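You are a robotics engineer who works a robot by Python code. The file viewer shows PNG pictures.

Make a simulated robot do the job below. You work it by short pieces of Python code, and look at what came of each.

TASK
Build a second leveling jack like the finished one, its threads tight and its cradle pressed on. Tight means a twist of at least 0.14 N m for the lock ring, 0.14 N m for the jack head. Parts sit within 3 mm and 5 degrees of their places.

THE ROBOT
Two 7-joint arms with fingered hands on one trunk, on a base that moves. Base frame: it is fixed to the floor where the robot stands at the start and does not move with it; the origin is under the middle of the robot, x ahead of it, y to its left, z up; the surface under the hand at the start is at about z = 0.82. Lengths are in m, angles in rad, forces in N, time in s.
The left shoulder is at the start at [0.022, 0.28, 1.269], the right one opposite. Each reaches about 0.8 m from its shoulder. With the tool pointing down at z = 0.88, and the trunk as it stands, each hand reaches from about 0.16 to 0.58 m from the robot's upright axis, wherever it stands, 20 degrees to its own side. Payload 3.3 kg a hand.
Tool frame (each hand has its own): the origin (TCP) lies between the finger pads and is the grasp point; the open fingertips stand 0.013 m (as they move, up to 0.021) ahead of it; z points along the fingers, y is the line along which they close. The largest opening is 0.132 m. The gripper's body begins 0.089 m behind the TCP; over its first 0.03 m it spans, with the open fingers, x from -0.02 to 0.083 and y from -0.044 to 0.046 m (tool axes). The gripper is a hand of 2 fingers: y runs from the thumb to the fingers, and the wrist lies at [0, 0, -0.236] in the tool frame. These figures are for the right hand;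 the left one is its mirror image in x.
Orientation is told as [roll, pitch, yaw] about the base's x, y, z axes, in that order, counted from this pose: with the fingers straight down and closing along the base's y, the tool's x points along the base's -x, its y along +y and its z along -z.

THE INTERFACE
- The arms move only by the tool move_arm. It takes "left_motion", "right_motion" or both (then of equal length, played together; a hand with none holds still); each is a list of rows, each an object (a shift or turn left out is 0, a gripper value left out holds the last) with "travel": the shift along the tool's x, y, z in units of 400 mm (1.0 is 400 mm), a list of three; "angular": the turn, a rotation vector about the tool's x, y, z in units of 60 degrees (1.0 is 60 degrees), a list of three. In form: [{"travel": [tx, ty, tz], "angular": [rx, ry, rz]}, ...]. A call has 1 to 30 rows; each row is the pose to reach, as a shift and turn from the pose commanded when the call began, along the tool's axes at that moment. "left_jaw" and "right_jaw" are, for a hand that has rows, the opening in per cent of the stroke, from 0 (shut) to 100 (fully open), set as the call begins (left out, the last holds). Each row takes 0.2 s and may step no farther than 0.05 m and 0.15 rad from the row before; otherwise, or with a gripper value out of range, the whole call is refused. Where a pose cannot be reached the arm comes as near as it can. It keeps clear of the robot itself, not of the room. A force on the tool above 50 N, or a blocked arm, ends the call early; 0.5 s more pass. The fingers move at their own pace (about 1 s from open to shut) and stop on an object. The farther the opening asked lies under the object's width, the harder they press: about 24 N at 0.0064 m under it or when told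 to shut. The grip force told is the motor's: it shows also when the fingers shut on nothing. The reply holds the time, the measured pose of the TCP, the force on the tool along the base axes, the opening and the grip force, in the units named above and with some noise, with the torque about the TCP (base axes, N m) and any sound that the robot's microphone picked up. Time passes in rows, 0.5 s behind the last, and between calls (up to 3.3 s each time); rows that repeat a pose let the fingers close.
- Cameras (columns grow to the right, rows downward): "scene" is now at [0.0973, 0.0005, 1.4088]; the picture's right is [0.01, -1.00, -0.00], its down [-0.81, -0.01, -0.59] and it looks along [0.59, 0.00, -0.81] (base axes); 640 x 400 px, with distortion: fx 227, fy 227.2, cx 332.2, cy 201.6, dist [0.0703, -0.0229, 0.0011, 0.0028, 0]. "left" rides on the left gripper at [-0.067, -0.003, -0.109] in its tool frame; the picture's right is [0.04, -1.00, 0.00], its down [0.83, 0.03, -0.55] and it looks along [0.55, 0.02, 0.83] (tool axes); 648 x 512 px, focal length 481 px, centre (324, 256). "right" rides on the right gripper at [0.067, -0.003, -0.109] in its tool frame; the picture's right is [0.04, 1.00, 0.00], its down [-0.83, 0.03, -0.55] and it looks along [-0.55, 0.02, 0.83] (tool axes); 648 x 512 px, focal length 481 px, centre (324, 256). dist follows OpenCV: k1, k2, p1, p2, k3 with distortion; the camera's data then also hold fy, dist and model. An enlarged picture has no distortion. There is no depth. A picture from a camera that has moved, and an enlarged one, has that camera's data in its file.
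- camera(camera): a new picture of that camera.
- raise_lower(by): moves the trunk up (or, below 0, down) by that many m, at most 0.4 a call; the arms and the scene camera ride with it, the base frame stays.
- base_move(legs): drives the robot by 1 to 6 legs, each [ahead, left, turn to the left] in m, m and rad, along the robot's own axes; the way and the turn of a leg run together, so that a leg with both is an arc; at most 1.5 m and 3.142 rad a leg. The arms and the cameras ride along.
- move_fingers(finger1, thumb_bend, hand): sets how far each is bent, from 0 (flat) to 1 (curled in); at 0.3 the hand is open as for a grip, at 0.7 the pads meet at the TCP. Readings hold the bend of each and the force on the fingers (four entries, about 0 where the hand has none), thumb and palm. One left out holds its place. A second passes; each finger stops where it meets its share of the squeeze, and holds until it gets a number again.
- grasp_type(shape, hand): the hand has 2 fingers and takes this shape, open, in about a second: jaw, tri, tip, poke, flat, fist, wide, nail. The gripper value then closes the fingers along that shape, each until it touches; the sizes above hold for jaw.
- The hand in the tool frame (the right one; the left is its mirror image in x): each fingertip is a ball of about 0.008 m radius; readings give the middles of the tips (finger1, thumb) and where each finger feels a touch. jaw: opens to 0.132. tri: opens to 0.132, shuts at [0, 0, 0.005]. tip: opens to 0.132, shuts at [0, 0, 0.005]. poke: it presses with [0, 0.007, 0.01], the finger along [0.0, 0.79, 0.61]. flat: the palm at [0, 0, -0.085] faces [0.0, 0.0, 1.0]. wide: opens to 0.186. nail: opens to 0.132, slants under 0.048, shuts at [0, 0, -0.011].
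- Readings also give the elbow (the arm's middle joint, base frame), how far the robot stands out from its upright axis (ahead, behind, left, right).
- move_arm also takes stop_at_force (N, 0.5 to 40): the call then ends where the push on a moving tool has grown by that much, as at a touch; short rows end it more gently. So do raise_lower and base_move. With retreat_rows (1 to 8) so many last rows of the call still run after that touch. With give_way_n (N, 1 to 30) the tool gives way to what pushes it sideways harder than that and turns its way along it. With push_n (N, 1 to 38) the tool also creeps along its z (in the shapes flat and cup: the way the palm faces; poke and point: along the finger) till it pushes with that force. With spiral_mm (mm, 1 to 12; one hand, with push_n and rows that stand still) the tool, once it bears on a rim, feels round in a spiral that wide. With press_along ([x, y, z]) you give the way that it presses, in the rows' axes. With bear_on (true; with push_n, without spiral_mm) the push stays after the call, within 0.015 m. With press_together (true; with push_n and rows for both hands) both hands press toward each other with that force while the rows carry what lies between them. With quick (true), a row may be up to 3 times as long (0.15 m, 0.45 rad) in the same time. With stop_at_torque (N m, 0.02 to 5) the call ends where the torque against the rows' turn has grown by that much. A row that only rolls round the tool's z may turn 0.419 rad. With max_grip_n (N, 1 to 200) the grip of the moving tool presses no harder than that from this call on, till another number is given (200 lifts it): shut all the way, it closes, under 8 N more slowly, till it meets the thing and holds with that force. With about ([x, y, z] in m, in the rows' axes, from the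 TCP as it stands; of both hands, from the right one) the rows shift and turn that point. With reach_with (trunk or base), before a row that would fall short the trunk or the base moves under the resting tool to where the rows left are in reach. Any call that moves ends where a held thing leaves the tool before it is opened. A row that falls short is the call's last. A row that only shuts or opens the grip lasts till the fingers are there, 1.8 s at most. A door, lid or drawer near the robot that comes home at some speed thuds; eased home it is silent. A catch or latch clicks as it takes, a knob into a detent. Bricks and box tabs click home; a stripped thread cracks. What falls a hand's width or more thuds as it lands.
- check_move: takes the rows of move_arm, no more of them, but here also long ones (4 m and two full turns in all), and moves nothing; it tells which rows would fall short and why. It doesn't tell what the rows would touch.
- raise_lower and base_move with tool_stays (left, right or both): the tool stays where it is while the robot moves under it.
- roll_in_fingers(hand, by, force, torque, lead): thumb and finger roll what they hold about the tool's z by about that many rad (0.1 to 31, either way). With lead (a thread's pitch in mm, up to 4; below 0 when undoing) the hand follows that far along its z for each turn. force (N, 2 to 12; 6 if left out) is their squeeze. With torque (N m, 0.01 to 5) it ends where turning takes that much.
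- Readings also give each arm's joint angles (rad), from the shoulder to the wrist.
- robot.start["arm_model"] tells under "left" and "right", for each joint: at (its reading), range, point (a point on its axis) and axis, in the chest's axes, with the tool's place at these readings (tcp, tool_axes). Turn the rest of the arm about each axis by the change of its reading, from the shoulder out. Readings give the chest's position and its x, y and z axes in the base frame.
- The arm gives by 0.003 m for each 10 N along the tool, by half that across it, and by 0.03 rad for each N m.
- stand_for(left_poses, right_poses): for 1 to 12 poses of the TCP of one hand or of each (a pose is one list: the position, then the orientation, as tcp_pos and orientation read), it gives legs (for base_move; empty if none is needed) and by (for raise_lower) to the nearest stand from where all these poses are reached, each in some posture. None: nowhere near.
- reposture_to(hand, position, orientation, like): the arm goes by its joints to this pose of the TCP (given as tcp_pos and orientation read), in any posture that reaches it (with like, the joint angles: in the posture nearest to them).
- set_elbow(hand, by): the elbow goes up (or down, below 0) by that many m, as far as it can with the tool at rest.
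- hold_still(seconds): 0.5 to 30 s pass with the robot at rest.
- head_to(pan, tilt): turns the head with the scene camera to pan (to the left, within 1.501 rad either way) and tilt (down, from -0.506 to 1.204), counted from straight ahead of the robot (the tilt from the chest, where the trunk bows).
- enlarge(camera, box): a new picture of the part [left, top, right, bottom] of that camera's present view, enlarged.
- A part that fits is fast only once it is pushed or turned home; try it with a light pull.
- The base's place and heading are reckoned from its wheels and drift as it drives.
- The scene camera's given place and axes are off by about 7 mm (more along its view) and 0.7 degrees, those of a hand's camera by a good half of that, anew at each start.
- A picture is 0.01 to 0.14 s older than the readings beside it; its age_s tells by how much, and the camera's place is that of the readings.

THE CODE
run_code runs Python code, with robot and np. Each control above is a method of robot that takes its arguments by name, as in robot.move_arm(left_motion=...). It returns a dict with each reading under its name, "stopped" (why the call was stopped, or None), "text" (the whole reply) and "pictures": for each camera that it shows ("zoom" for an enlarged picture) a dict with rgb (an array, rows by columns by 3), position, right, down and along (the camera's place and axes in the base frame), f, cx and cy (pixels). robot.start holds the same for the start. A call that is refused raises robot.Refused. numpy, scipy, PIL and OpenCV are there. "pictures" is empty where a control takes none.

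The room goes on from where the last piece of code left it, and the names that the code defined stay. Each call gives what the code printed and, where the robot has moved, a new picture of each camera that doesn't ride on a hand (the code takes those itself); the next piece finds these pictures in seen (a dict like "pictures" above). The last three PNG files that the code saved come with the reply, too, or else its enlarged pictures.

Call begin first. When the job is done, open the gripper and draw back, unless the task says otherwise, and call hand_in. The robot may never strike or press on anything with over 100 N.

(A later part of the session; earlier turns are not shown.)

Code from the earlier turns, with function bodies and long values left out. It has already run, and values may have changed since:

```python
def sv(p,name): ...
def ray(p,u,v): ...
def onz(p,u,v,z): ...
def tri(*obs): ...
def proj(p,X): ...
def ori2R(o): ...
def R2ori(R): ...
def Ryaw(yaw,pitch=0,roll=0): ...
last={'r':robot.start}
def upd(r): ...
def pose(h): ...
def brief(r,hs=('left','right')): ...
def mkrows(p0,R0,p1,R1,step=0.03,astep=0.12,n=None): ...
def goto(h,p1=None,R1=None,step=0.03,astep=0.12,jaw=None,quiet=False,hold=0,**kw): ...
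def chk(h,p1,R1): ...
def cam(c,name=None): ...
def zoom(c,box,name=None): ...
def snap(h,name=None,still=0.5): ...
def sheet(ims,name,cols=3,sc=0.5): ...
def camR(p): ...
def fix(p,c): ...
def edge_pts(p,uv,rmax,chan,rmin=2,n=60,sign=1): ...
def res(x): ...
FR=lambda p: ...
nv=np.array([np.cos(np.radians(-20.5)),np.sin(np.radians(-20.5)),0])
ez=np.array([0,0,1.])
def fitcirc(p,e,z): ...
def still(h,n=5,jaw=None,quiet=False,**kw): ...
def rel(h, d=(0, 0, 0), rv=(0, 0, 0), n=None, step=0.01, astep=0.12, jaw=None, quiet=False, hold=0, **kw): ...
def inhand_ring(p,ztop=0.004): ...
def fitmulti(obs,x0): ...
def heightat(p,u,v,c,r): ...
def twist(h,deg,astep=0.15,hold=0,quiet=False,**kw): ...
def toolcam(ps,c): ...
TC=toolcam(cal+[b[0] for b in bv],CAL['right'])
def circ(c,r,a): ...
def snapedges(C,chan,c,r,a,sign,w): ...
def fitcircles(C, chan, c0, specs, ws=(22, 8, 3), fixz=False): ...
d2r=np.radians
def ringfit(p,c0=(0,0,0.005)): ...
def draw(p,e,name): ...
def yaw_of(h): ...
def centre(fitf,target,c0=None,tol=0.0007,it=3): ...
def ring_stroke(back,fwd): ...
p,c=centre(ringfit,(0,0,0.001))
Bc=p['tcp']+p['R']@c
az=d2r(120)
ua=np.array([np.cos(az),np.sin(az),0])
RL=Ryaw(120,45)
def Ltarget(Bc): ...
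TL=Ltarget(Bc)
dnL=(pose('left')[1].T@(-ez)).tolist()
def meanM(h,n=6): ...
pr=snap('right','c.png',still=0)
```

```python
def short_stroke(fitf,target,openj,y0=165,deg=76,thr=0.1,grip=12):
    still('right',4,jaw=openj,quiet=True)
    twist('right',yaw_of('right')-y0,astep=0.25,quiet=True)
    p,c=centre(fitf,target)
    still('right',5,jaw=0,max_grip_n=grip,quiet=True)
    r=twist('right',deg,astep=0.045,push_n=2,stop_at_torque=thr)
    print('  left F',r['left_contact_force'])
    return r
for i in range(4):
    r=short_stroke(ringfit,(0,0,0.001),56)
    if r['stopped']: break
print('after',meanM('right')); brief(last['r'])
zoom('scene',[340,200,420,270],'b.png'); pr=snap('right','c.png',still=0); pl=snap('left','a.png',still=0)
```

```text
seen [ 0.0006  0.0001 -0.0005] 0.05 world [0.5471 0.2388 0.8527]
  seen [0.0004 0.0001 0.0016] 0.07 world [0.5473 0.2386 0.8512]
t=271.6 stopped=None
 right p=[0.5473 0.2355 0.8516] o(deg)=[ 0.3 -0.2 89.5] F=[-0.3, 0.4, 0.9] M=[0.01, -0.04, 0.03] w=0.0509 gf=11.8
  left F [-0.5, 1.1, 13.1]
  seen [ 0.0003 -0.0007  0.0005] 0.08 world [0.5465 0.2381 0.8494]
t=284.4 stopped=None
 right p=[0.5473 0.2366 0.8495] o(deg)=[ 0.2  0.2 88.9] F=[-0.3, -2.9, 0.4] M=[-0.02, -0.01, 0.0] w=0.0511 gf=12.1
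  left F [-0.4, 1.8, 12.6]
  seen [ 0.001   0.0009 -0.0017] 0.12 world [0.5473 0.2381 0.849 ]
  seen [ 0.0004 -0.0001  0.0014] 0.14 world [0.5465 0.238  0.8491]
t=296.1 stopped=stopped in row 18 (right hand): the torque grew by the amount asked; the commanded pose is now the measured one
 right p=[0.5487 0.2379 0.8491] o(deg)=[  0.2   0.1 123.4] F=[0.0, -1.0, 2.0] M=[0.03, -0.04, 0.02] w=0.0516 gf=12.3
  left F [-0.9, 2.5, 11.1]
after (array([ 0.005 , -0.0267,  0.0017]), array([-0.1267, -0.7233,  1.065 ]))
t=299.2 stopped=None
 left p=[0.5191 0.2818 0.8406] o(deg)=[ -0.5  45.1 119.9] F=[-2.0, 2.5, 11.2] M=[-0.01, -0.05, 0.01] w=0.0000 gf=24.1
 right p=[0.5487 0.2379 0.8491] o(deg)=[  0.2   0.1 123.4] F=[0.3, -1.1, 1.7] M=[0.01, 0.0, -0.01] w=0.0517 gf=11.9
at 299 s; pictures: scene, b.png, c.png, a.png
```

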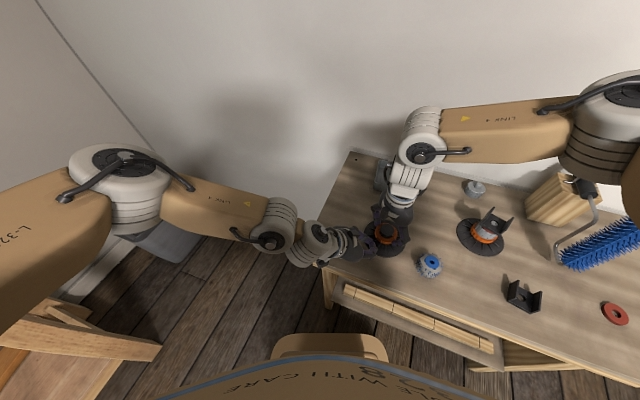

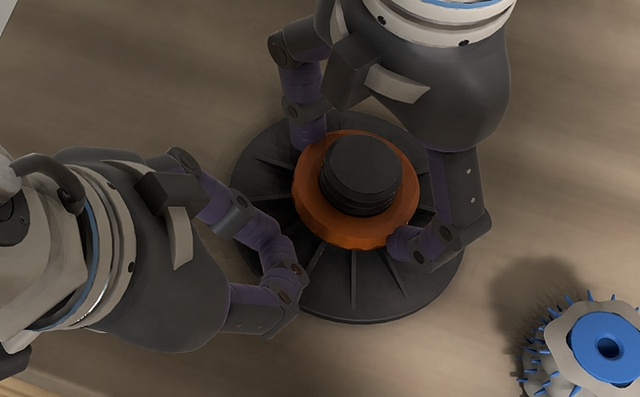

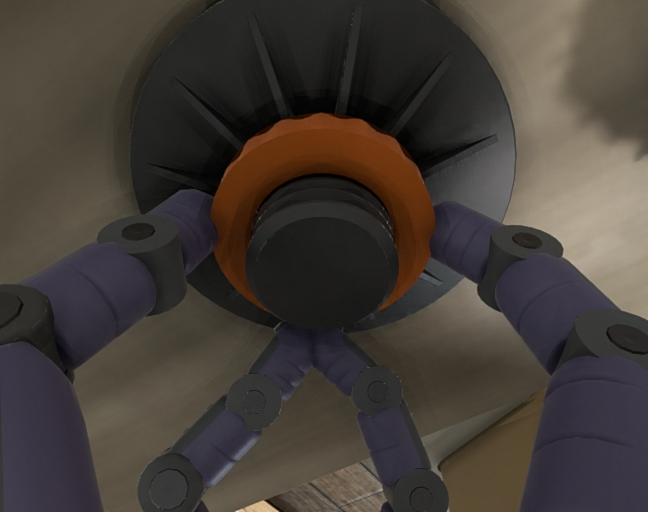

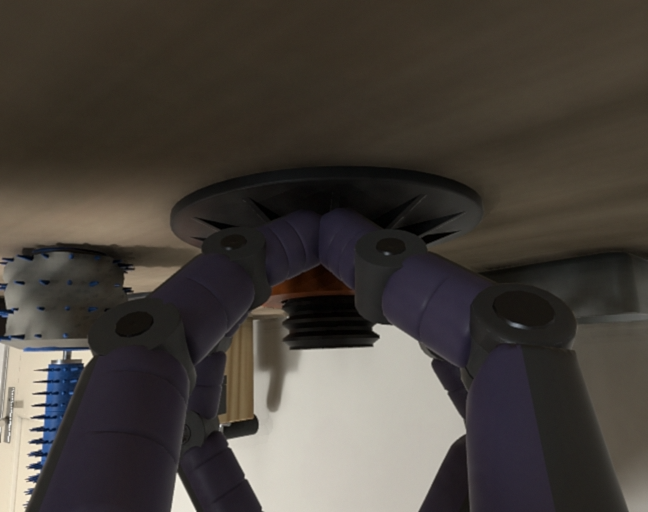

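```python
def tighten(goal=0.2,stepdeg=1.0,maxn=25):
    for i in range(maxn):
        r=twist('right',stepdeg,hold=1,quiet=True)
        Ms=[r['right_moment'][2]]
        for k in range(3): Ms.append(upd(robot.hold_still(seconds=0.5))['right_moment'][2])
        snd=[l for l in r['text'].split('\n') if any(w in l.lower() for w in('sound','click','crack','heard','thud'))]
        print(i,round(yaw_of('right'),1),Ms,round(np.mean(Ms),3),last['r']['right_mean force'],last['r']['left_mean force'],snd)
        if np.mean(Ms)>=goal or snd or r['stopped']: break
tighten(0.2,1.0,14)
zoom('scene',[340,200,420,270],'b.png'); pr2=snap('right','c.png',still=0)
```

```text
0 122.4 [0.13, 0.11, 0.12, 0.13] 0.122 [-0.34, -1.02, 1.07] [-1.05, 2.55, 11.14] []
1 121.6 [0.15, 0.13, 0.13, 0.13] 0.135 [-0.3, -0.68, 0.88] [-1.06, 2.58, 11.07] []
2 120.4 [0.14, 0.14, 0.17, 0.16] 0.153 [-0.31, -0.88, 0.6] [-1.31, 2.86, 11.58] []
3 119.7 [0.19, 0.16, 0.16, 0.15] 0.165 [-0.44, -0.92, 0.82] [-0.87, 2.38, 11.2] []
4 118.5 [0.16, 0.18, 0.16, 0.15] 0.162 [-0.46, -2.8, 0.81] [-0.94, 2.52, 11.52] []
5 117.7 [0.18, 0.21, 0.17, 0.2] 0.19 [-0.3, -1.62, 0.67] [-1.25, 2.86, 11.48] []
6 116.5 [0.2, 0.19, 0.19, 0.18] 0.19 [-0.33, -2.33, 1.34] [-1.21, 3.11, 11.53] []
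7 115.5 [0.21, 0.19, 0.18, 0.18] 0.19 [-0.66, -1.38, 0.64] [-1.02, 2.37, 11.17] []
8 114.6 [0.21, 0.21, 0.17, 0.2] 0.198 [-0.22, -1.33, 0.88] [-0.97, 2.24, 11.17] []
9 113.4 [0.18, 0.2, 0.19, 0.2] 0.192 [-0.49, -2.52, 1.19] [-1.02, 2.45, 10.86] []
10 112.6 [0.22, 0.2, 0.2, 0.19] 0.202 [0.12, -2.29, 1.6] [-0.87, 2.43, 11.17] []
at 321 s; pictures: scene, b.png, c.png
```

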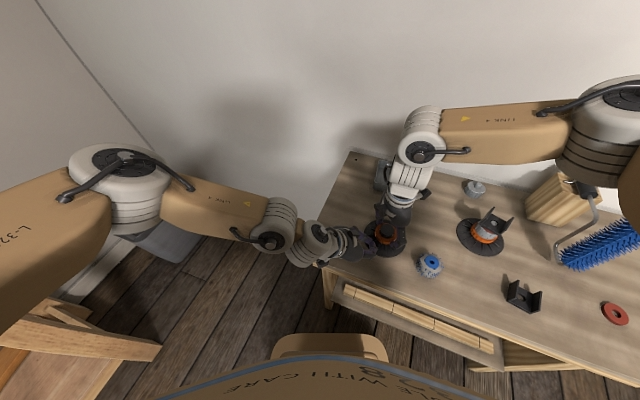

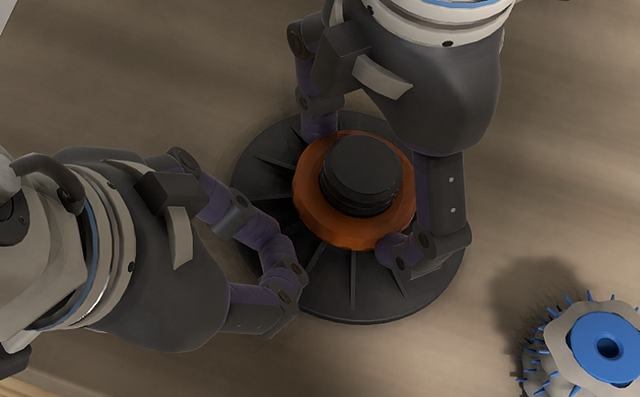

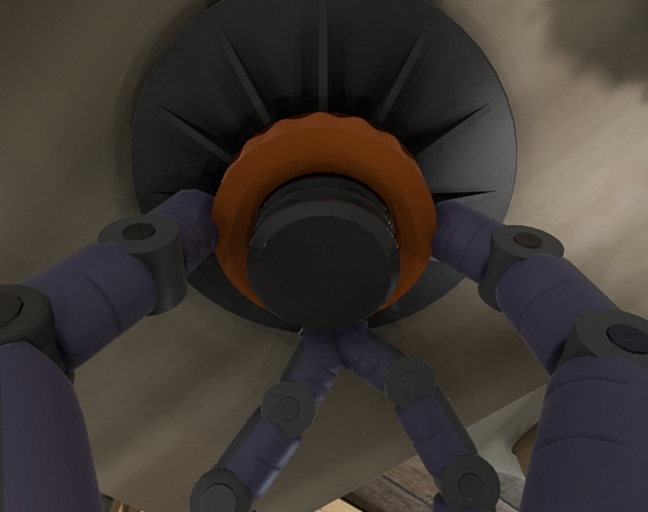

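```python
tighten(0.22,1.0,4)
pr3=snap('right',still=0)
twist('right',-0.5,quiet=True)
still('right',5,jaw=58)
pr4=snap('right')
rel('right',(0,0,0.07),step=0.015)
rel('left',0.012*ez+0.003*ua,step=0.004)
goto('left',TL+0.09*ua+0.06*ez,RL,step=0.02)
sheet([q['rgb'][90:330,180:470] for q in (pr,pr3,pr4)],'a.png',3,1.4)
pl=snap('left','b.png')
```

```text
0 111.4 [0.21, 0.18, 0.22, 0.23] 0.21 [-0.57, -2.44, 1.45] [-0.49, 2.32, 11.47] []
1 110.9 [0.24, 0.21, 0.21, 0.23] 0.222 [-0.57, -2.68, 1.5] [-0.48, 2.92, 11.48] []
t=327.8 stopped=None
 right p=[0.5483 0.2376 0.8492] o(deg)=[  0.4   0.1 110.4] F=[1.1, 0.2, 0.5] M=[-0.02, 0.03, 0.04] w=0.0779 gf=0.1
  tips [[0.0002, 0.0474, 0.0058], [-0.0001, -0.0467, 0.005]] [0.1, 0.1, 0.0, 0.1, 0.0, 0.0]
t=329.9 stopped=None
 right p=[0.5475 0.2379 0.9196] o(deg)=[  0.4   0.1 110.4] F=[0.5, 0.0, 0.5] M=[0.02, -0.01, -0.01] w=0.0779 gf=0.0
t=331.1 stopped=None
 left p=[0.5174 0.2835 0.8474] o(deg)=[ -0.5  44.9 119.9] F=[-0.7, -0.5, -0.2] M=[-0.01, 0.05, -0.01] w=0.0000 gf=24.1
t=332.7 stopped=None
 left p=[0.473  0.3606 0.895 ] o(deg)=[ -0.4  44.9 119.9] F=[0.7, -0.1, -0.3] M=[0.01, 0.0, -0.01] w=0.0000 gf=24.1
at 333 s; pictures: scene, a.png, b.png
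```

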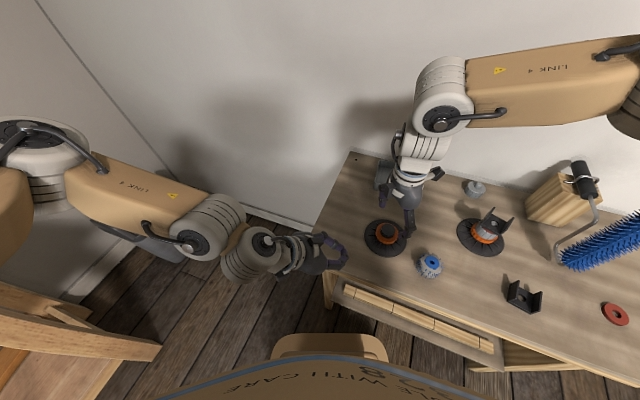

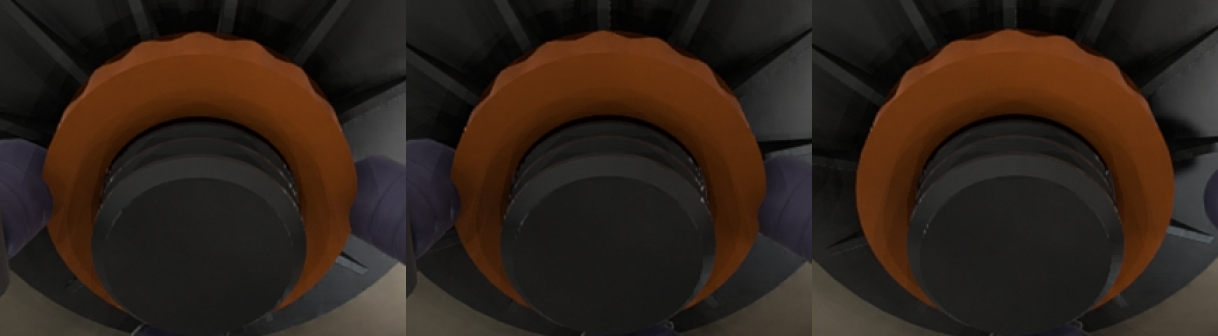

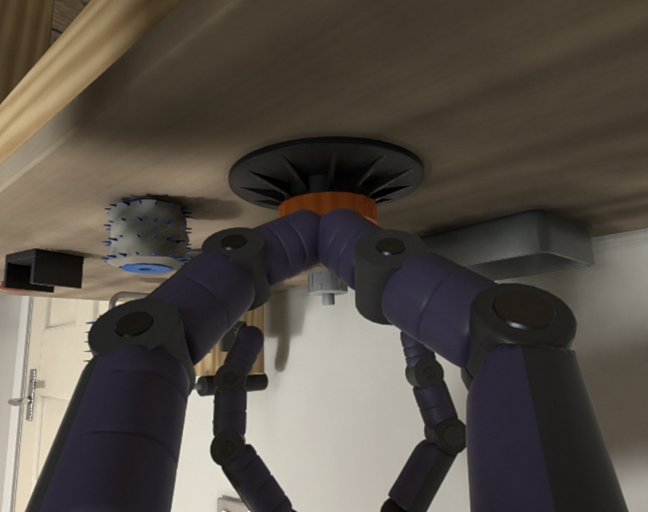

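```python
S2=cam('scene')
for uv in [(200,199),(250,216),(305,233)]:
    X=onz(S2,*uv,0); print('floor edge',X,X@nv)
for uv in [(350,151),(420,173),(600,226)]:
    X=onz(S2,*uv,0.82); print('table back',X,X@nv)
H=onz(S2,473,187,0.835); print('head',H,H@nv)
zoom('scene',[280,130,400,250],'a.png')
goto('left',[0.42,0.50,1.0],Ryaw(140,20),step=0.03)
for pit in (0,-10,-20): chk('right',[0.72,-0.052,0.84],Ryaw(-20.5,pit))
```

```text
floor edge [1.292  1.3973 0.    ] 0.7208689548957794
floor edge [1.1388 0.9904 0.    ] 0.7198242484563204
floor edge [0.9997 0.5817 0.    ] 0.7326661162450792
table back [0.9007 0.3263 0.82  ] 0.7294005982148538
table back [0.7874 0.0922 0.82  ] 0.705263983199955
table back [ 0.5842 -0.3477  0.82  ] 0.668975857131253
head [ 0.7122 -0.0484  0.835 ] 0.6840340092526315
t=335.1 stopped=None
 left p=[0.4218 0.4983 1.0016] o(deg)=[  0.1  20.  139.9] F=[-0.6, -1.0, 0.6] M=[0.0, 0.02, -0.02] w=0.0000 gf=23.9
right hand would fall short: row 5, 6 (row 5: joint 3 at its end (1 is at the shoulder); short by 0.038 m and 0.244 rad; the last pose is in reach with the trunk moved by -0.2 m; with reach_with the robot looks for a place from which the rows are in reach)
right fingertips at the last pose, as now bent (base frame): [[0.738, -0.008, 0.834], [0.706, -0.095, 0.834]]
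right hand would fall short: row 6 (row 6: joint 3 at its end (1 is at the shoulder); short by 0.027 m and 0.175 rad; the last pose is in reach with the trunk moved by -0.05 m; with reach_with the robot looks for a place from which the rows are in reach)
right fingertips at the last pose, as now bent (base frame): [[0.739, -0.008, 0.834], [0.707, -0.096, 0.834]]
every row is in reach
right fingertips at the last pose, as now bent (base frame): [[0.74, -0.009, 0.834], [0.707, -0.096, 0.835]]
at 335 s; pictures: scene, a.png
```

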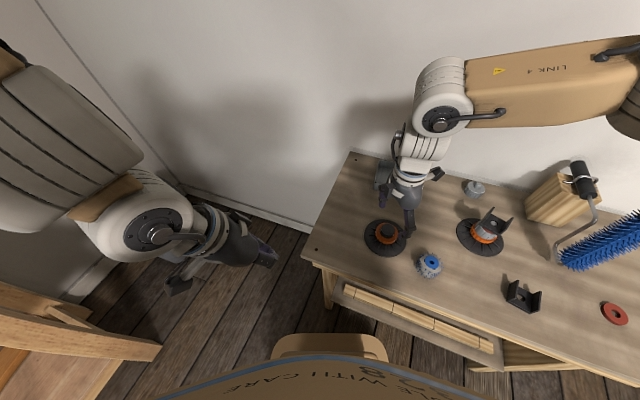

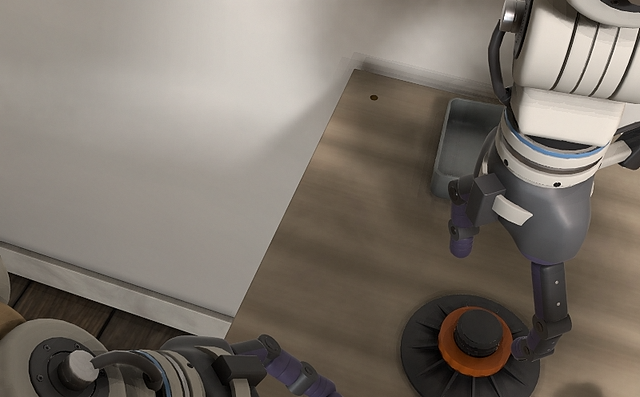

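```python
Rh=Ryaw(-50,-20)
goto('right',[0.55,0.20,1.0],Ryaw(60))
goto('right',[0.60,0.10,1.0],Ryaw(-50,-10))
chk('right',[0.72,-0.052,0.845],Rh)
goto('right',[0.675,-0.005,0.97],Rh,step=0.02)
ph1=snap('right','a.png'); print(last['r']['right_elbow'],last['r']['right_joint angles'])
```

```text
t=337.3 stopped=None
 right p=[0.5507 0.2001 1.    ] o(deg)=[-0.2 -0.3 60.2] F=[1.0, 0.3, -0.4] M=[0.02, 0.01, 0.0] w=0.0779 gf=0.0
t=341.0 stopped=None
 right p=[0.6004 0.0996 0.9993] o(deg)=[ -0.3  -9.7 -50.3] F=[0.2, -0.2, 0.7] M=[0.01, 0.02, 0.02] w=0.0779 gf=0.1
every row is in reach
right fingertips at the last pose, as now bent (base frame): [[0.758, -0.023, 0.84], [0.687, -0.083, 0.841]]
t=343.0 stopped=None
 right p=[ 0.6757 -0.0044  0.9708] o(deg)=[  0.1 -20.3 -49.6] F=[1.4, -0.4, -1.1] M=[0.01, 0.01, 0.03] w=0.0779 gf=0.0
[0.427, 0.0023, 1.3238] [1.92, 0.464, -2.295, 1.258, -1.136, 0.096, 1.653]
at 343 s; pictures: scene, a.png
```

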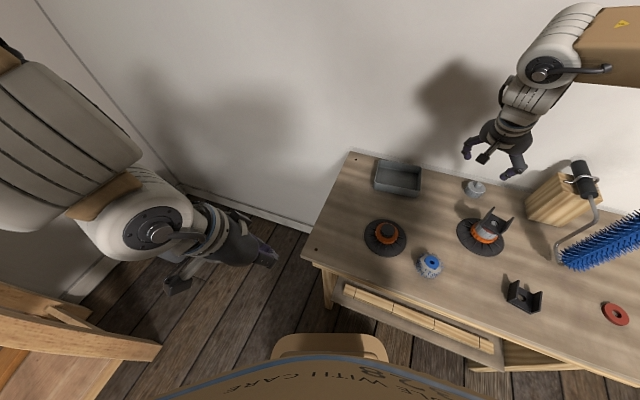

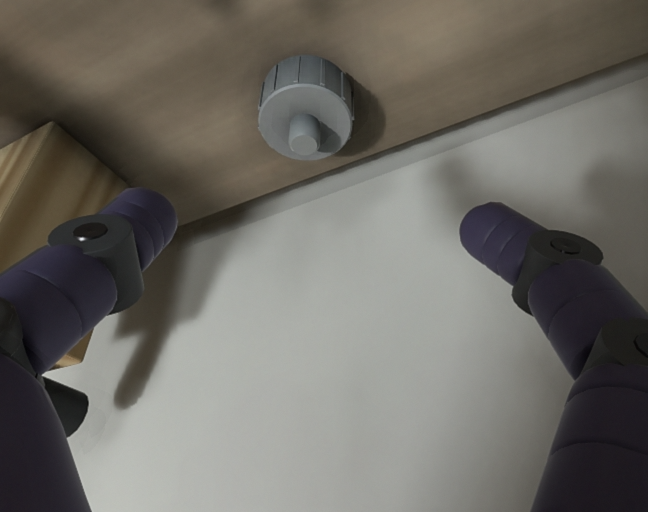

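```python
zh1=zoom('right',[235,45,380,170],'a.png')
q=FR(ph1)
print('top',onz(q,305,122,0.845),'back edge',onz(q,200,217,0.82)@nv,onz(q,600,68,0.82)@nv)
H=onz(q,305,122,0.845)
zt=Rh[:,2]
goto('right',H-0.065*zt,Rh,step=0.015,stop_at_force=5)
ph2=snap('right','b.png'); uv=proj(FR(ph2),H); zh2=zoom('right',[uv[0]-110,uv[1]-90,uv[0]+110,uv[1]+90],'c.png')
```

```text
top [ 0.7092 -0.0585  0.845 ] back edge 0.7437292651838656 0.7368583933145018
t=347.6 stopped=None
 right p=[ 0.6931 -0.0402  0.907 ] o(deg)=[  0.2 -20.1 -50.2] F=[0.7, 0.2, -0.4] M=[-0.03, 0.01, 0.01] w=0.0779 gf=0.0
at 348 s; pictures: scene, a.png, b.png, c.png
```

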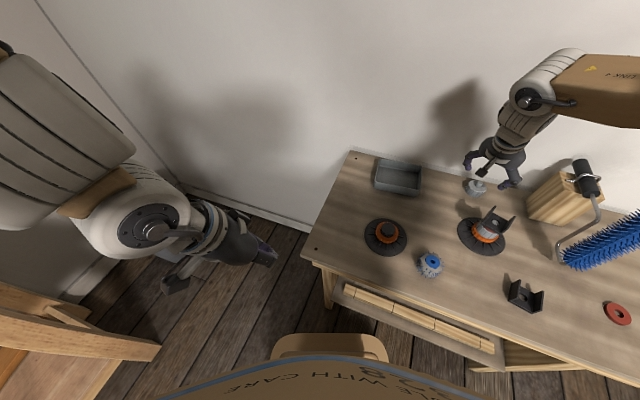

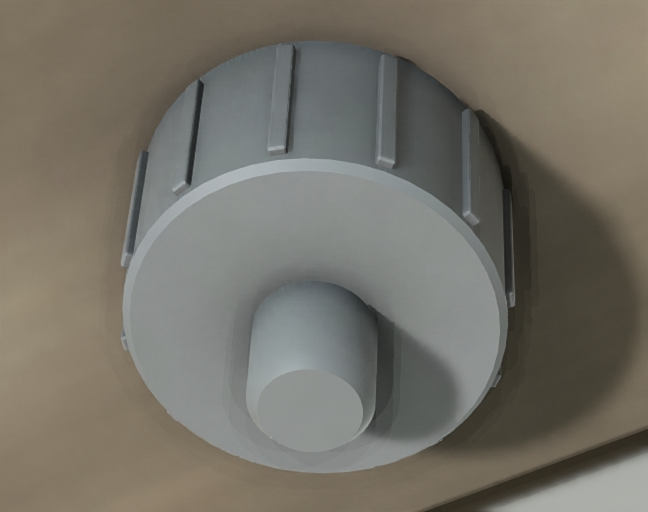

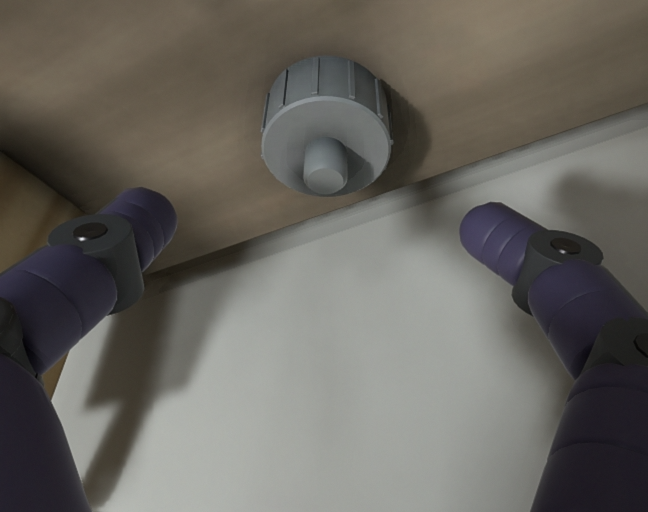

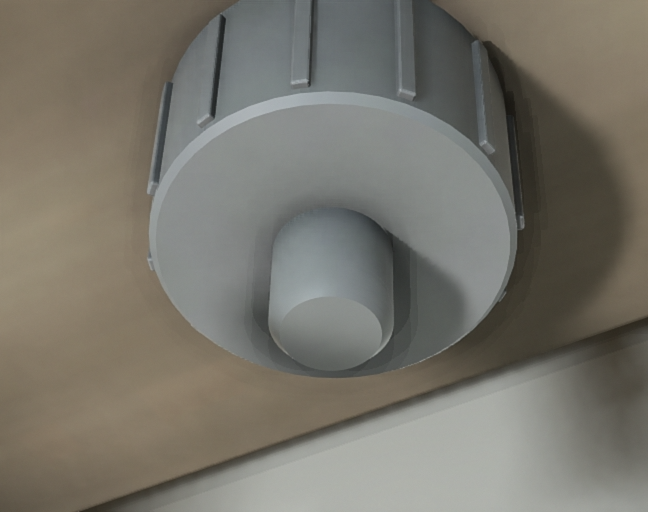

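```python
t1=[(131,310),(150,245),(200,198),(260,175),(315,171),(380,182),(440,212),(485,268),(500,330),(480,402),(420,452),(320,472),(220,448),(160,400)]
t2=[(156,235),(175,175),(230,124),(290,106),(335,104),(400,115),(460,145),(500,200),(509,255),(490,310),(420,362),(335,377),(250,360),(185,312)]
print(fitmulti([(FR(zh1),t1),(FR(zh2),t2)],[0.71,-0.058,0.845,0.024]))
print('bottom',fitcirc(FR(zh1),[(150,145),(200,80),(260,48),(315,41),(400,57),(470,107),(503,180)],0.82))
for z_ in (0.843,0.845,0.847): print(z_,fitcirc(FR(zh1),t1,z_)[0],fitcirc(FR(zh2),t2,z_)[0])
print('pin',tri((FR(zh1),310,410),(FR(zh2),330,333)))
for z_ in (0.86,0.863,0.866): print(z_,onz(FR(zh1),310,410,z_),onz(FR(zh2),330,333,z_),np.linalg.norm(onz(FR(zh2),269,315,z_)-onz(FR(zh2),395,315,z_)))
```

```text
(array([ 0.7197, -0.0697,  0.8281,  0.0259]), np.float64(0.9927639924263264))
bottom (array([ 0.7108, -0.0597,  0.0244]), np.float64(9.575260654127657e-05))
0.843 [ 0.7122 -0.0616  0.0239] [ 0.7109 -0.0587  0.0237]
0.845 [ 0.7112 -0.0604  0.0237] [ 0.7098 -0.0574  0.0233]
0.847 [ 0.7102 -0.0591  0.0235] [ 0.7086 -0.0561  0.023 ]
pin (array([ 0.7195, -0.0696,  0.8445]), [0.001, 0.001])
0.86 [ 0.7109 -0.0602  0.86  ] [ 0.7095 -0.0573  0.86  ] 0.01557569398038521
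0.863 [ 0.7093 -0.0582  0.863 ] [ 0.7075 -0.0551  0.863 ] 0.015197946711131503
0.866 [ 0.7077 -0.0561  0.866 ] [ 0.7055 -0.0529  0.866 ] 0.014820199441877863
at 348 s; pictures: none, as the robot has not moved
```

```python
H=np.array([0.7098,-0.0574,0.835])
goto('right',H-0.035*zt,Rh,step=0.01,stop_at_force=4,jaw=53)
r=goto('right',H-0.005*zt,Rh,step=0.005,stop_at_force=4,hold=1)
ph3=snap('right','a.png'); zoom('scene',[440,130,540,240],'b.png'); brief(last['r'],('right',)); print(last['r']['right_elbow'])
```

```text
t=350.7 stopped=None
 right p=[ 0.7028 -0.0485  0.869 ] o(deg)=[  0.  -19.9 -50.1] F=[0.2, -1.0, -0.5] M=[-0.04, -0.02, 0.02] w=0.0691 gf=0.1
t=353.1 stopped=None
 right p=[ 0.7088 -0.0574  0.8385] o(deg)=[  0. -20. -50.] F=[1.1, -0.5, 0.3] M=[0.03, 0.0, 0.02] w=0.0691 gf=0.1
t=353.6 stopped=None
 right p=[ 0.7087 -0.0573  0.8385] o(deg)=[ -0.1 -19.9 -50.1] F=[-0.5, -0.5, 0.1] M=[0.0, 0.03, 0.03] w=0.0691 gf=0.1
[0.4459, 0.0389, 1.1986]
at 354 s; pictures: scene, a.png, b.png
```

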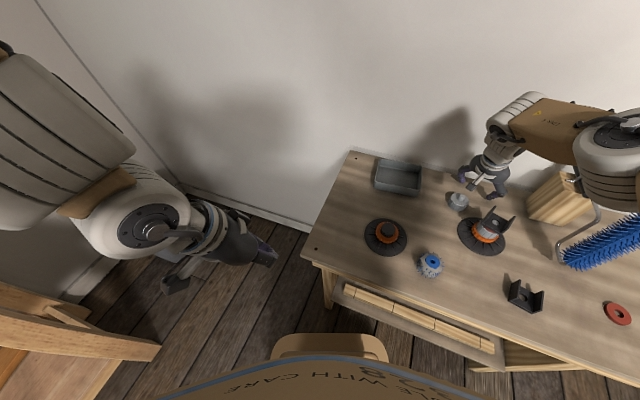

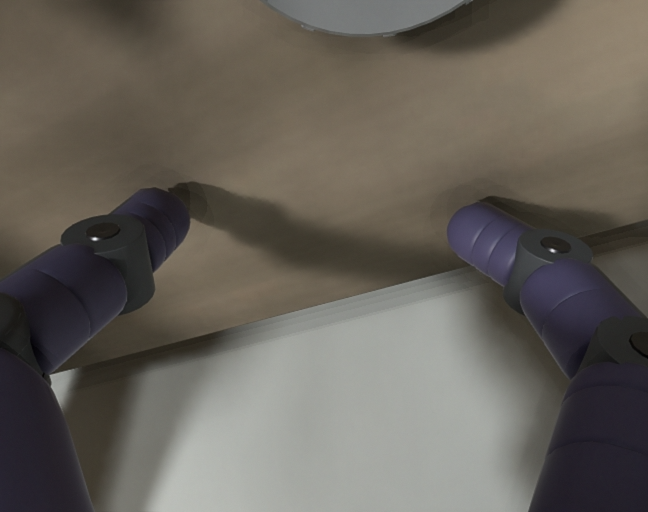

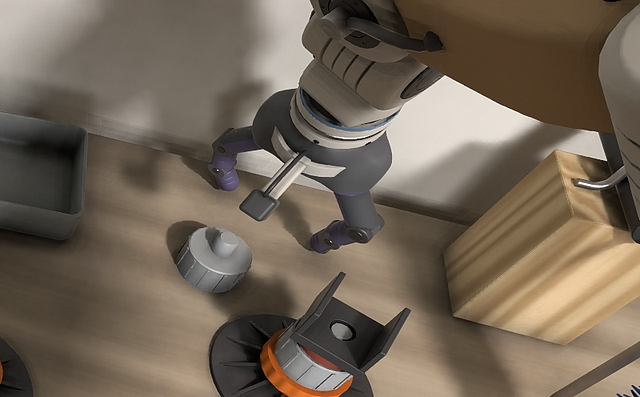

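```python
print(r['text'][-600:])
goto('right',H-0.01*zt+0.06*ez,Rh,step=0.01,stop_at_force=4)
S3=cam('scene'); H2=onz(S3,458,200,0.84); print(H2, onz(S2,473,187,0.84))
H2=H2-onz(S2,473,187,0.84)+np.array([0.710,-0.058,0.845]); print(H2)
goto('right',H2-0.075*zt,Rh,step=0.015)
ph2=snap('right','a.png'); zoom('scene',[420,150,520,260],'b.png')
```

```text
: [0.49, 0.49]
right_finger forces: [0.0, 0.1, 0.0, 0.1, 0.1, 0.0]
right_fingertips: [[0.0002, 0.0437, 0.0055], [-0.0005, -0.0438, 0.004]]
right_joint angles: [1.464, 0.319, -2.288, 0.536, -0.923, 0.216, 1.333]
right_elbow: [0.4459, 0.0389, 1.1986]
right joints allow a turn about the tool's z of: [1.92, -4.538]
trunk travel left (down, up): [-0.531, 0.23]
robot x, y, heading: [0.1412, 0.392, 0.003]
stands out: [0.618, 0.306, 0.395, 0.491]
chest position: [0.1488, 0.39, 1.2491]
chest axes: [[0.9998, 0.0037, -0.0176], [-0.0037, 1.0, 0.0008], [0.0176, -0.0007, 0.9998]]
head pan, tilt: [0.0, 0.93]
t=357.3 stopped=None
 right p=[ 0.7073 -0.054   0.9051] o(deg)=[  0.1 -19.9 -49.6] F=[0.3, 0.2, 0.1] M=[-0.05, -0.02, -0.03] w=0.0691 gf=0.0
[0.6535 0.0194 0.84  ] [ 0.708  -0.0445  0.84  ]
[0.6556 0.0059 0.845 ]
t=359.5 stopped=None
 right p=[0.6389 0.0268 0.9149] o(deg)=[  0.  -20.2 -50.2] F=[-0.2, -0.3, -0.7] M=[0.02, 0.02, -0.01] w=0.0691 gf=0.1
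at 360 s; pictures: scene, a.png, b.png
```

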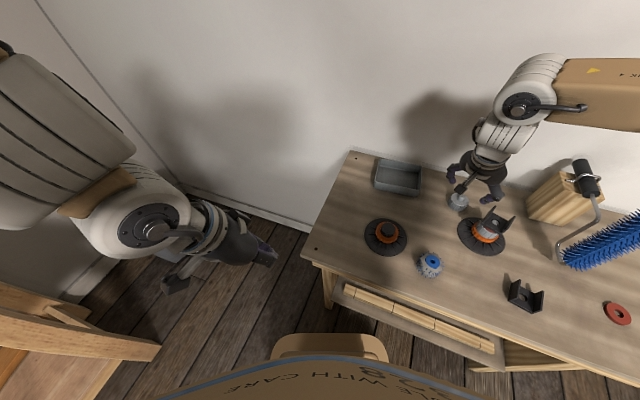

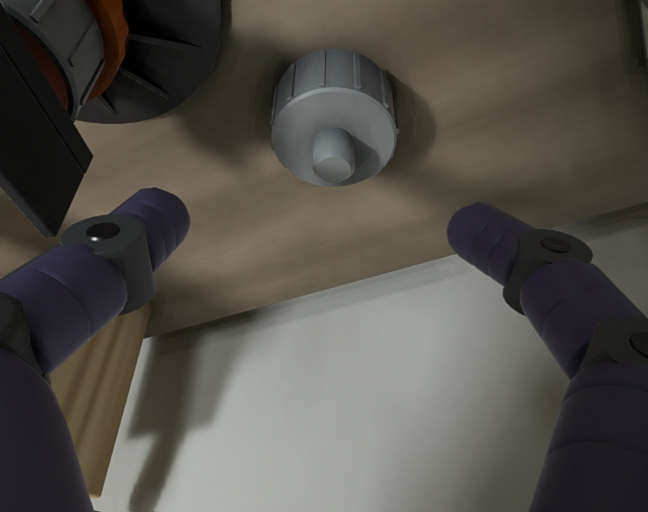

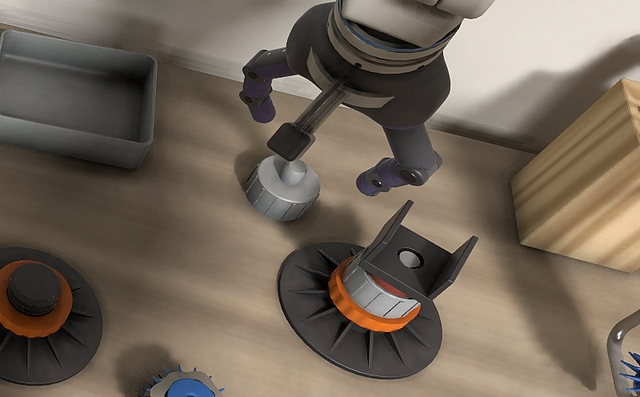

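```python
H2=onz(FR(ph2),334,137,0.845); print(H2, onz(FR(ph2),334,168,0.861))
goto('right',[0.63,0.05,1.0],Ryaw(-50,-5),step=0.02)
goto('right',[0.62,0.06,1.0],Ryaw(70),astep=0.14)
goto('right',[0.62,0.06,1.0],Ryaw(190),astep=0.14)
chk('right',[H2[0],H2[1],0.84],Ryaw(190))
goto('right',[H2[0],H2[1],0.91],Ryaw(190),step=0.015,stop_at_force=5)
ph4=snap('right','a.png'); zoom('scene',[420,150,520,260],'b.png');print(last['r']['right_elbow'],last['r']['right_joint angles'])
```

```text
[0.6553 0.0115 0.845 ] [0.6562 0.0107 0.861 ]
t=362.0 stopped=None
 right p=[0.6321 0.0483 1.0008] o(deg)=[ -0.2  -4.9 -50.3] F=[-0.2, -0.3, -0.5] M=[0.01, 0.02, 0.0] w=0.0691 gf=0.0
t=365.8 stopped=None
 right p=[0.6196 0.0593 0.9993] o(deg)=[-0.2  0.1 70.4] F=[-0.8, 0.7, 0.3] M=[-0.01, 0.01, -0.01] w=0.0691 gf=0.0
t=369.2 stopped=None
 right p=[0.6206 0.0624 0.9998] o(deg)=[  -0.2    0.1 -170.1] F=[-1.2, -1.0, -1.0] M=[0.01, 0.01, -0.01] w=0.0691 gf=0.0
every row is in reach
right fingertips at the last pose, as now bent (base frame): [[0.662, -0.032, 0.836], [0.648, 0.052, 0.836]]
t=374.0 stopped=None
 right p=[0.6538 0.0106 0.9097] o(deg)=[   0.1   -0.1 -170.3] F=[-0.3, -0.7, -0.4] M=[-0.01, 0.02, 0.01] w=0.0691 gf=0.0
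[0.4423, 0.0187, 1.2789] [1.775, 0.384, -2.45, 0.894, -0.991, 0.618, -2.69]
at 375 s; pictures: scene, a.png, b.png
```

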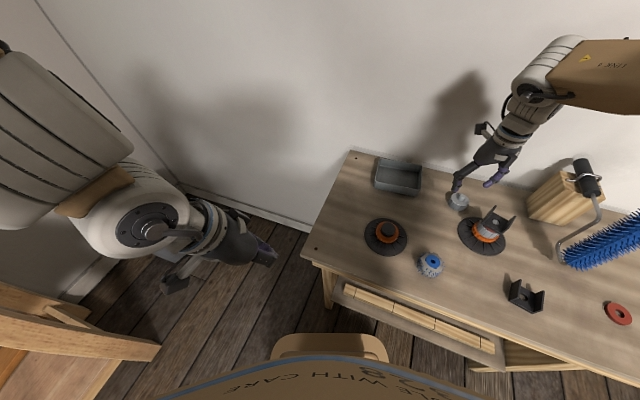

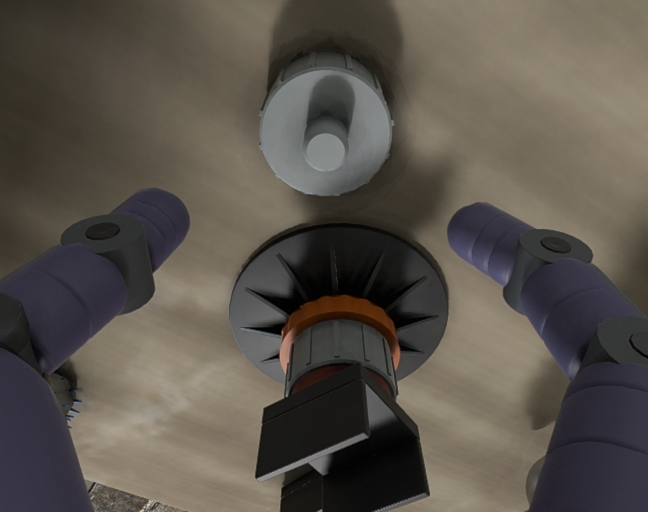

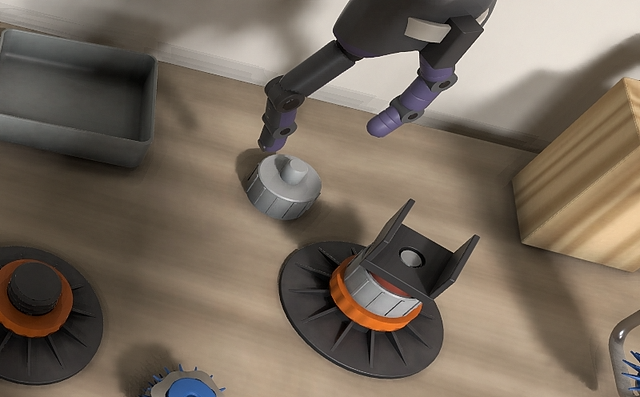

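```python
def headfit(p,c0):
    im=p['rgb'].astype(float); ch=im.mean(2)
    return fitcircles(TC,ch,c0,[(0.0235,0,d2r(np.linspace(100,260,40)),0),(0.0064,-0.016,d2r(np.linspace(0,360,30)),0)],ws=(10,5,3))
c,m,e=headfit(ph4,(0,0,0.065)); print(c,m,ph4['tcp']+ph4['R']@c)
H2=ph4['tcp']+ph4['R']@c
goto('right',[H2[0],H2[1],0.875],Ryaw(190),step=0.008,stop_at_force=4)
p=snap('right'); c,m,e=headfit(p,(0,0,0.03)); print(c,m,p['tcp']+p['R']@c); draw(p,e,'a.png')
if m<0.3 and np.hypot(*c[:2])<0.004:
    d=p['R']@np.array([c[0],c[1],0]); 
    rel('right',d+[0,0,0.8395-p['tcp'][2]],step=0.005,stop_at_force=4,hold=1)
    p=snap('right'); c,m,e=headfit(p,(0,0,-0.005)); print(c,m,p['tcp']+p['R']@c); draw(p,e,'b.png')
```

```text
[0.0073 0.001  0.0602] 0.1157257796406937 [0.6611 0.0107 0.8497]
t=376.9 stopped=None
 right p=[0.6629 0.0109 0.8761] o(deg)=[   0.    -0.3 -169.8] F=[-0.4, -0.2, -0.1] M=[0.01, -0.01, 0.0] w=0.0691 gf=0.0
[ 0.0006 -0.      0.0275] 0.10892116409016127 [0.6633 0.0107 0.8485]
t=379.4 stopped=None
 right p=[0.6646 0.011  0.8397] o(deg)=[   0.    -0.3 -169.8] F=[-0.3, -0.3, -0.6] M=[-0.04, 0.01, -0.03] w=0.0691 gf=0.0
[-0.0006 -0.0001 -0.0075] 0.18384462849093536 [0.6639 0.0108 0.8472]
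at 380 s; pictures: scene, a.png, b.png
```

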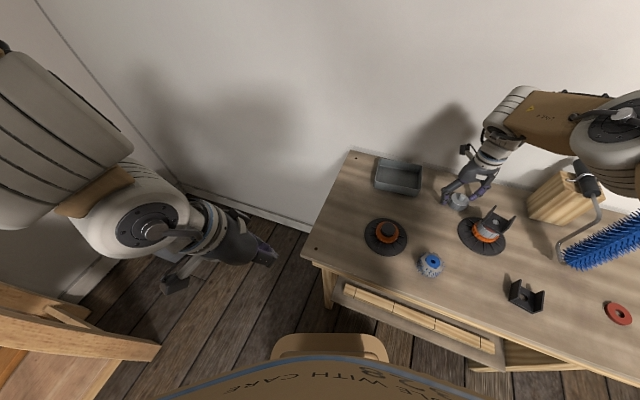

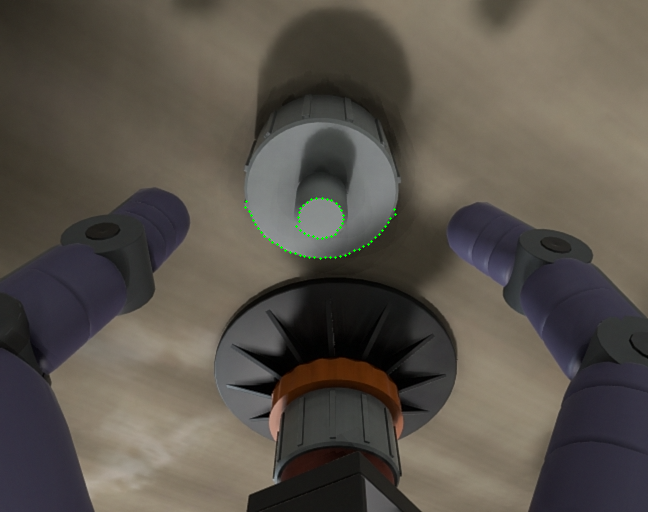

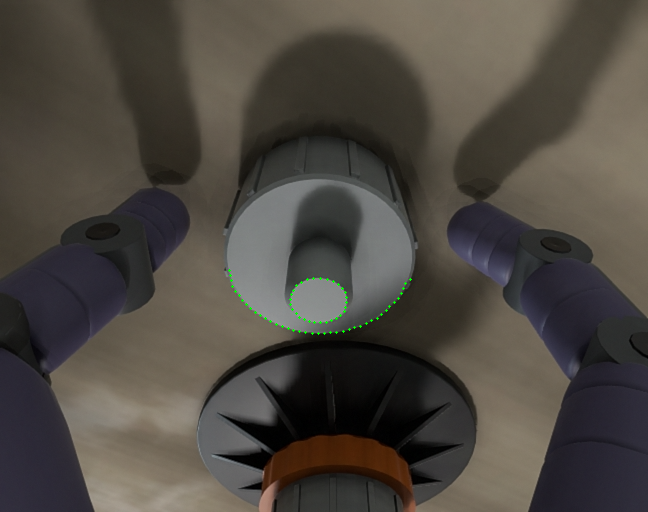

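```python
for zz in (0.017,0.019,0.021): print(zz,fitcirc(TC,[(262,157),(290,142),(325,138),(360,143),(385,158)],zz)[0],onz(TC,325,138,zz))
tp=[(230,255),(243,215),(280,186),(322,178),(365,188),(400,220),(411,260),(395,303),(360,327),(318,333),(270,322),(240,295)]
for zz in (-0.008,-0.006,-0.004): print(zz,fitcirc(TC,tp,zz))
still('right',6,jaw=0,max_grip_n=12)
pgh=snap('right','a.png'); print(headfit(pgh,(0,0,-0.007))[:2])
rel('right',(0,0,0.04),step=0.006)
p=snap('right','b.png'); print(headfit(p,(0,0,-0.007))[:2])
```

```text
0.017 [-0.0052  0.0011  0.0273] [0.0218 0.0001 0.017 ]
0.019 [-0.0063  0.0011  0.0277] [0.0211 0.0001 0.019 ]
0.021 [-0.0075  0.0012  0.0281] [0.0204 0.0002 0.021 ]
-0.008 (array([-0.0014,  0.0002,  0.0227]), np.float64(0.0002391942229839749))
-0.006 (array([-0.0028,  0.0003,  0.0232]), np.float64(0.00024299312439496693))
-0.004 (array([-0.0042,  0.0004,  0.0237]), np.float64(0.00024674906921698207))
t=382.1 stopped=None
 right p=[0.6644 0.0107 0.8396] o(deg)=[   0.    -0.3 -169.8] F=[-0.7, -0.3, 0.5] M=[0.0, -0.04, 0.02] w=0.0442 gf=11.8
  tips [[-0.0007, 0.0299, 0.0046], [0.0001, -0.029, 0.0037]] [10.8, 0.1, 0.0, 0.1, 10.8, 0.1]
(array([-0.0015,  0.0001, -0.0069]), 0.10336239076287265)
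t=384.6 stopped=None
 right p=[0.6627 0.0112 0.879 ] o(deg)=[   0.1   -0.3 -169.8] F=[0.3, 0.8, -0.3] M=[0.04, 0.01, 0.0] w=0.0442 gf=12.1
(array([-0.0011,  0.0001, -0.0075]), 0.06833949204202577)
at 385 s; pictures: scene, a.png, b.png
```

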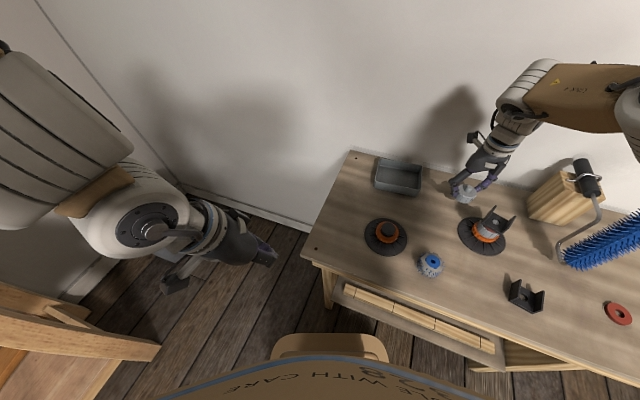

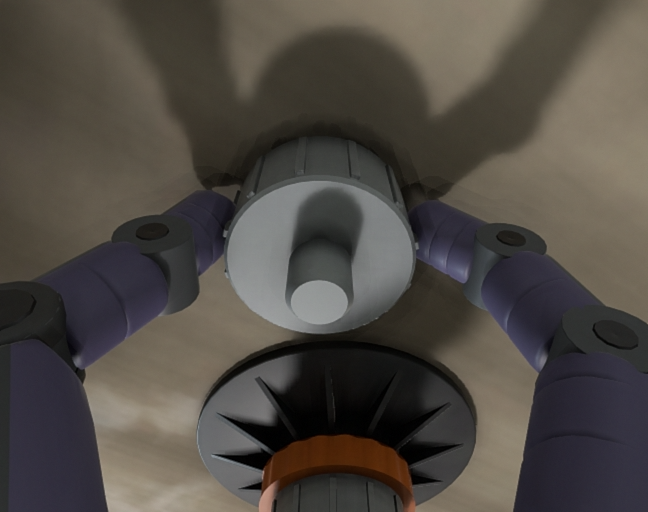

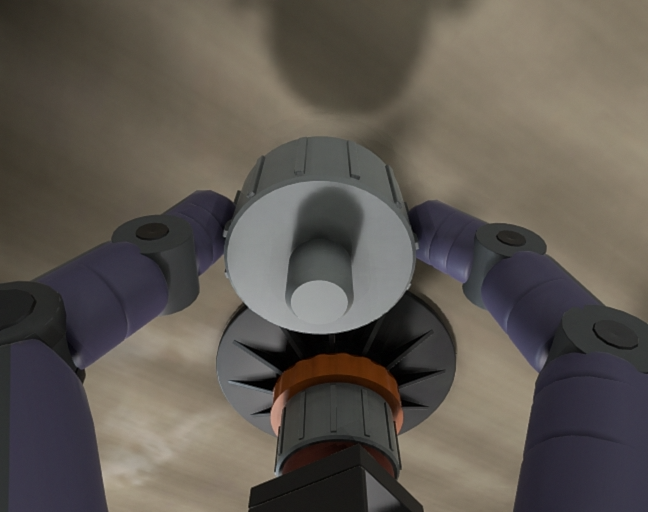

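```python
offh=np.array([-0.0025,0.0002,0])
Rs=Ryaw(180)
B=np.array([0.5468,0.2382,0.866])
goto('right',[0.66,0.03,0.96],Ryaw(190),step=0.02)
P=B-Rs@offh
goto('right',[P[0],P[1],0.95],Rs,step=0.025)
p=snap('right','a.png')
def ringfit2(p,c0):
    im=p['rgb'].astype(float); ch=(im[...,0]-im[...,2])/(im.sum(2)+20)
    return fitcircles(TC,ch,c0,[(0.029,0,d2r(np.r_[np.linspace(80,110,12),np.linspace(250,280,12)]),-1),(0.0182,0,d2r(np.linspace(-60,60,30)),1)],ws=(10,5,3))
c,m,e=ringfit2(p,(-0.002,0,0.95-0.849)); print(c,m,p['tcp']+p['R']@c); draw(p,e,'a.png')
goto('right',[P[0],P[1],0.895],Rs,step=0.01,hold=1)
p=snap('right','b.png'); print(headfit(p,(0,0,-0.007))[:2]); zoom('scene',[350,195,430,265],'c.png')
```

```text
t=386.6 stopped=None
 right p=[0.6587 0.029  0.9607] o(deg)=[  -0.1    0.1 -169.9] F=[0.8, -0.4, -0.2] M=[0.05, 0.02, -0.03] w=0.0442 gf=12.3
t=389.9 stopped=None
 right p=[0.5515 0.2378 0.9492] o(deg)=[   0.1   -0.1 -179.9] F=[1.4, 0.5, -0.3] M=[0.01, -0.05, 0.02] w=0.0442 gf=12.1
[-0.002   0.0035  0.0963] 0.12865515792955667 [0.5493 0.2339 0.8528]
t=391.9 stopped=None
 right p=[0.5494 0.2409 0.8941] o(deg)=[  0.2   0.3 179.5] F=[0.7, -0.2, -0.9] M=[-0.04, 0.0, 0.01] w=0.0442 gf=12.3
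(array([-0.0013, -0.0001, -0.007 ]), 0.15895606629040895)
at 392 s; pictures: scene, a.png, b.png, c.png
```

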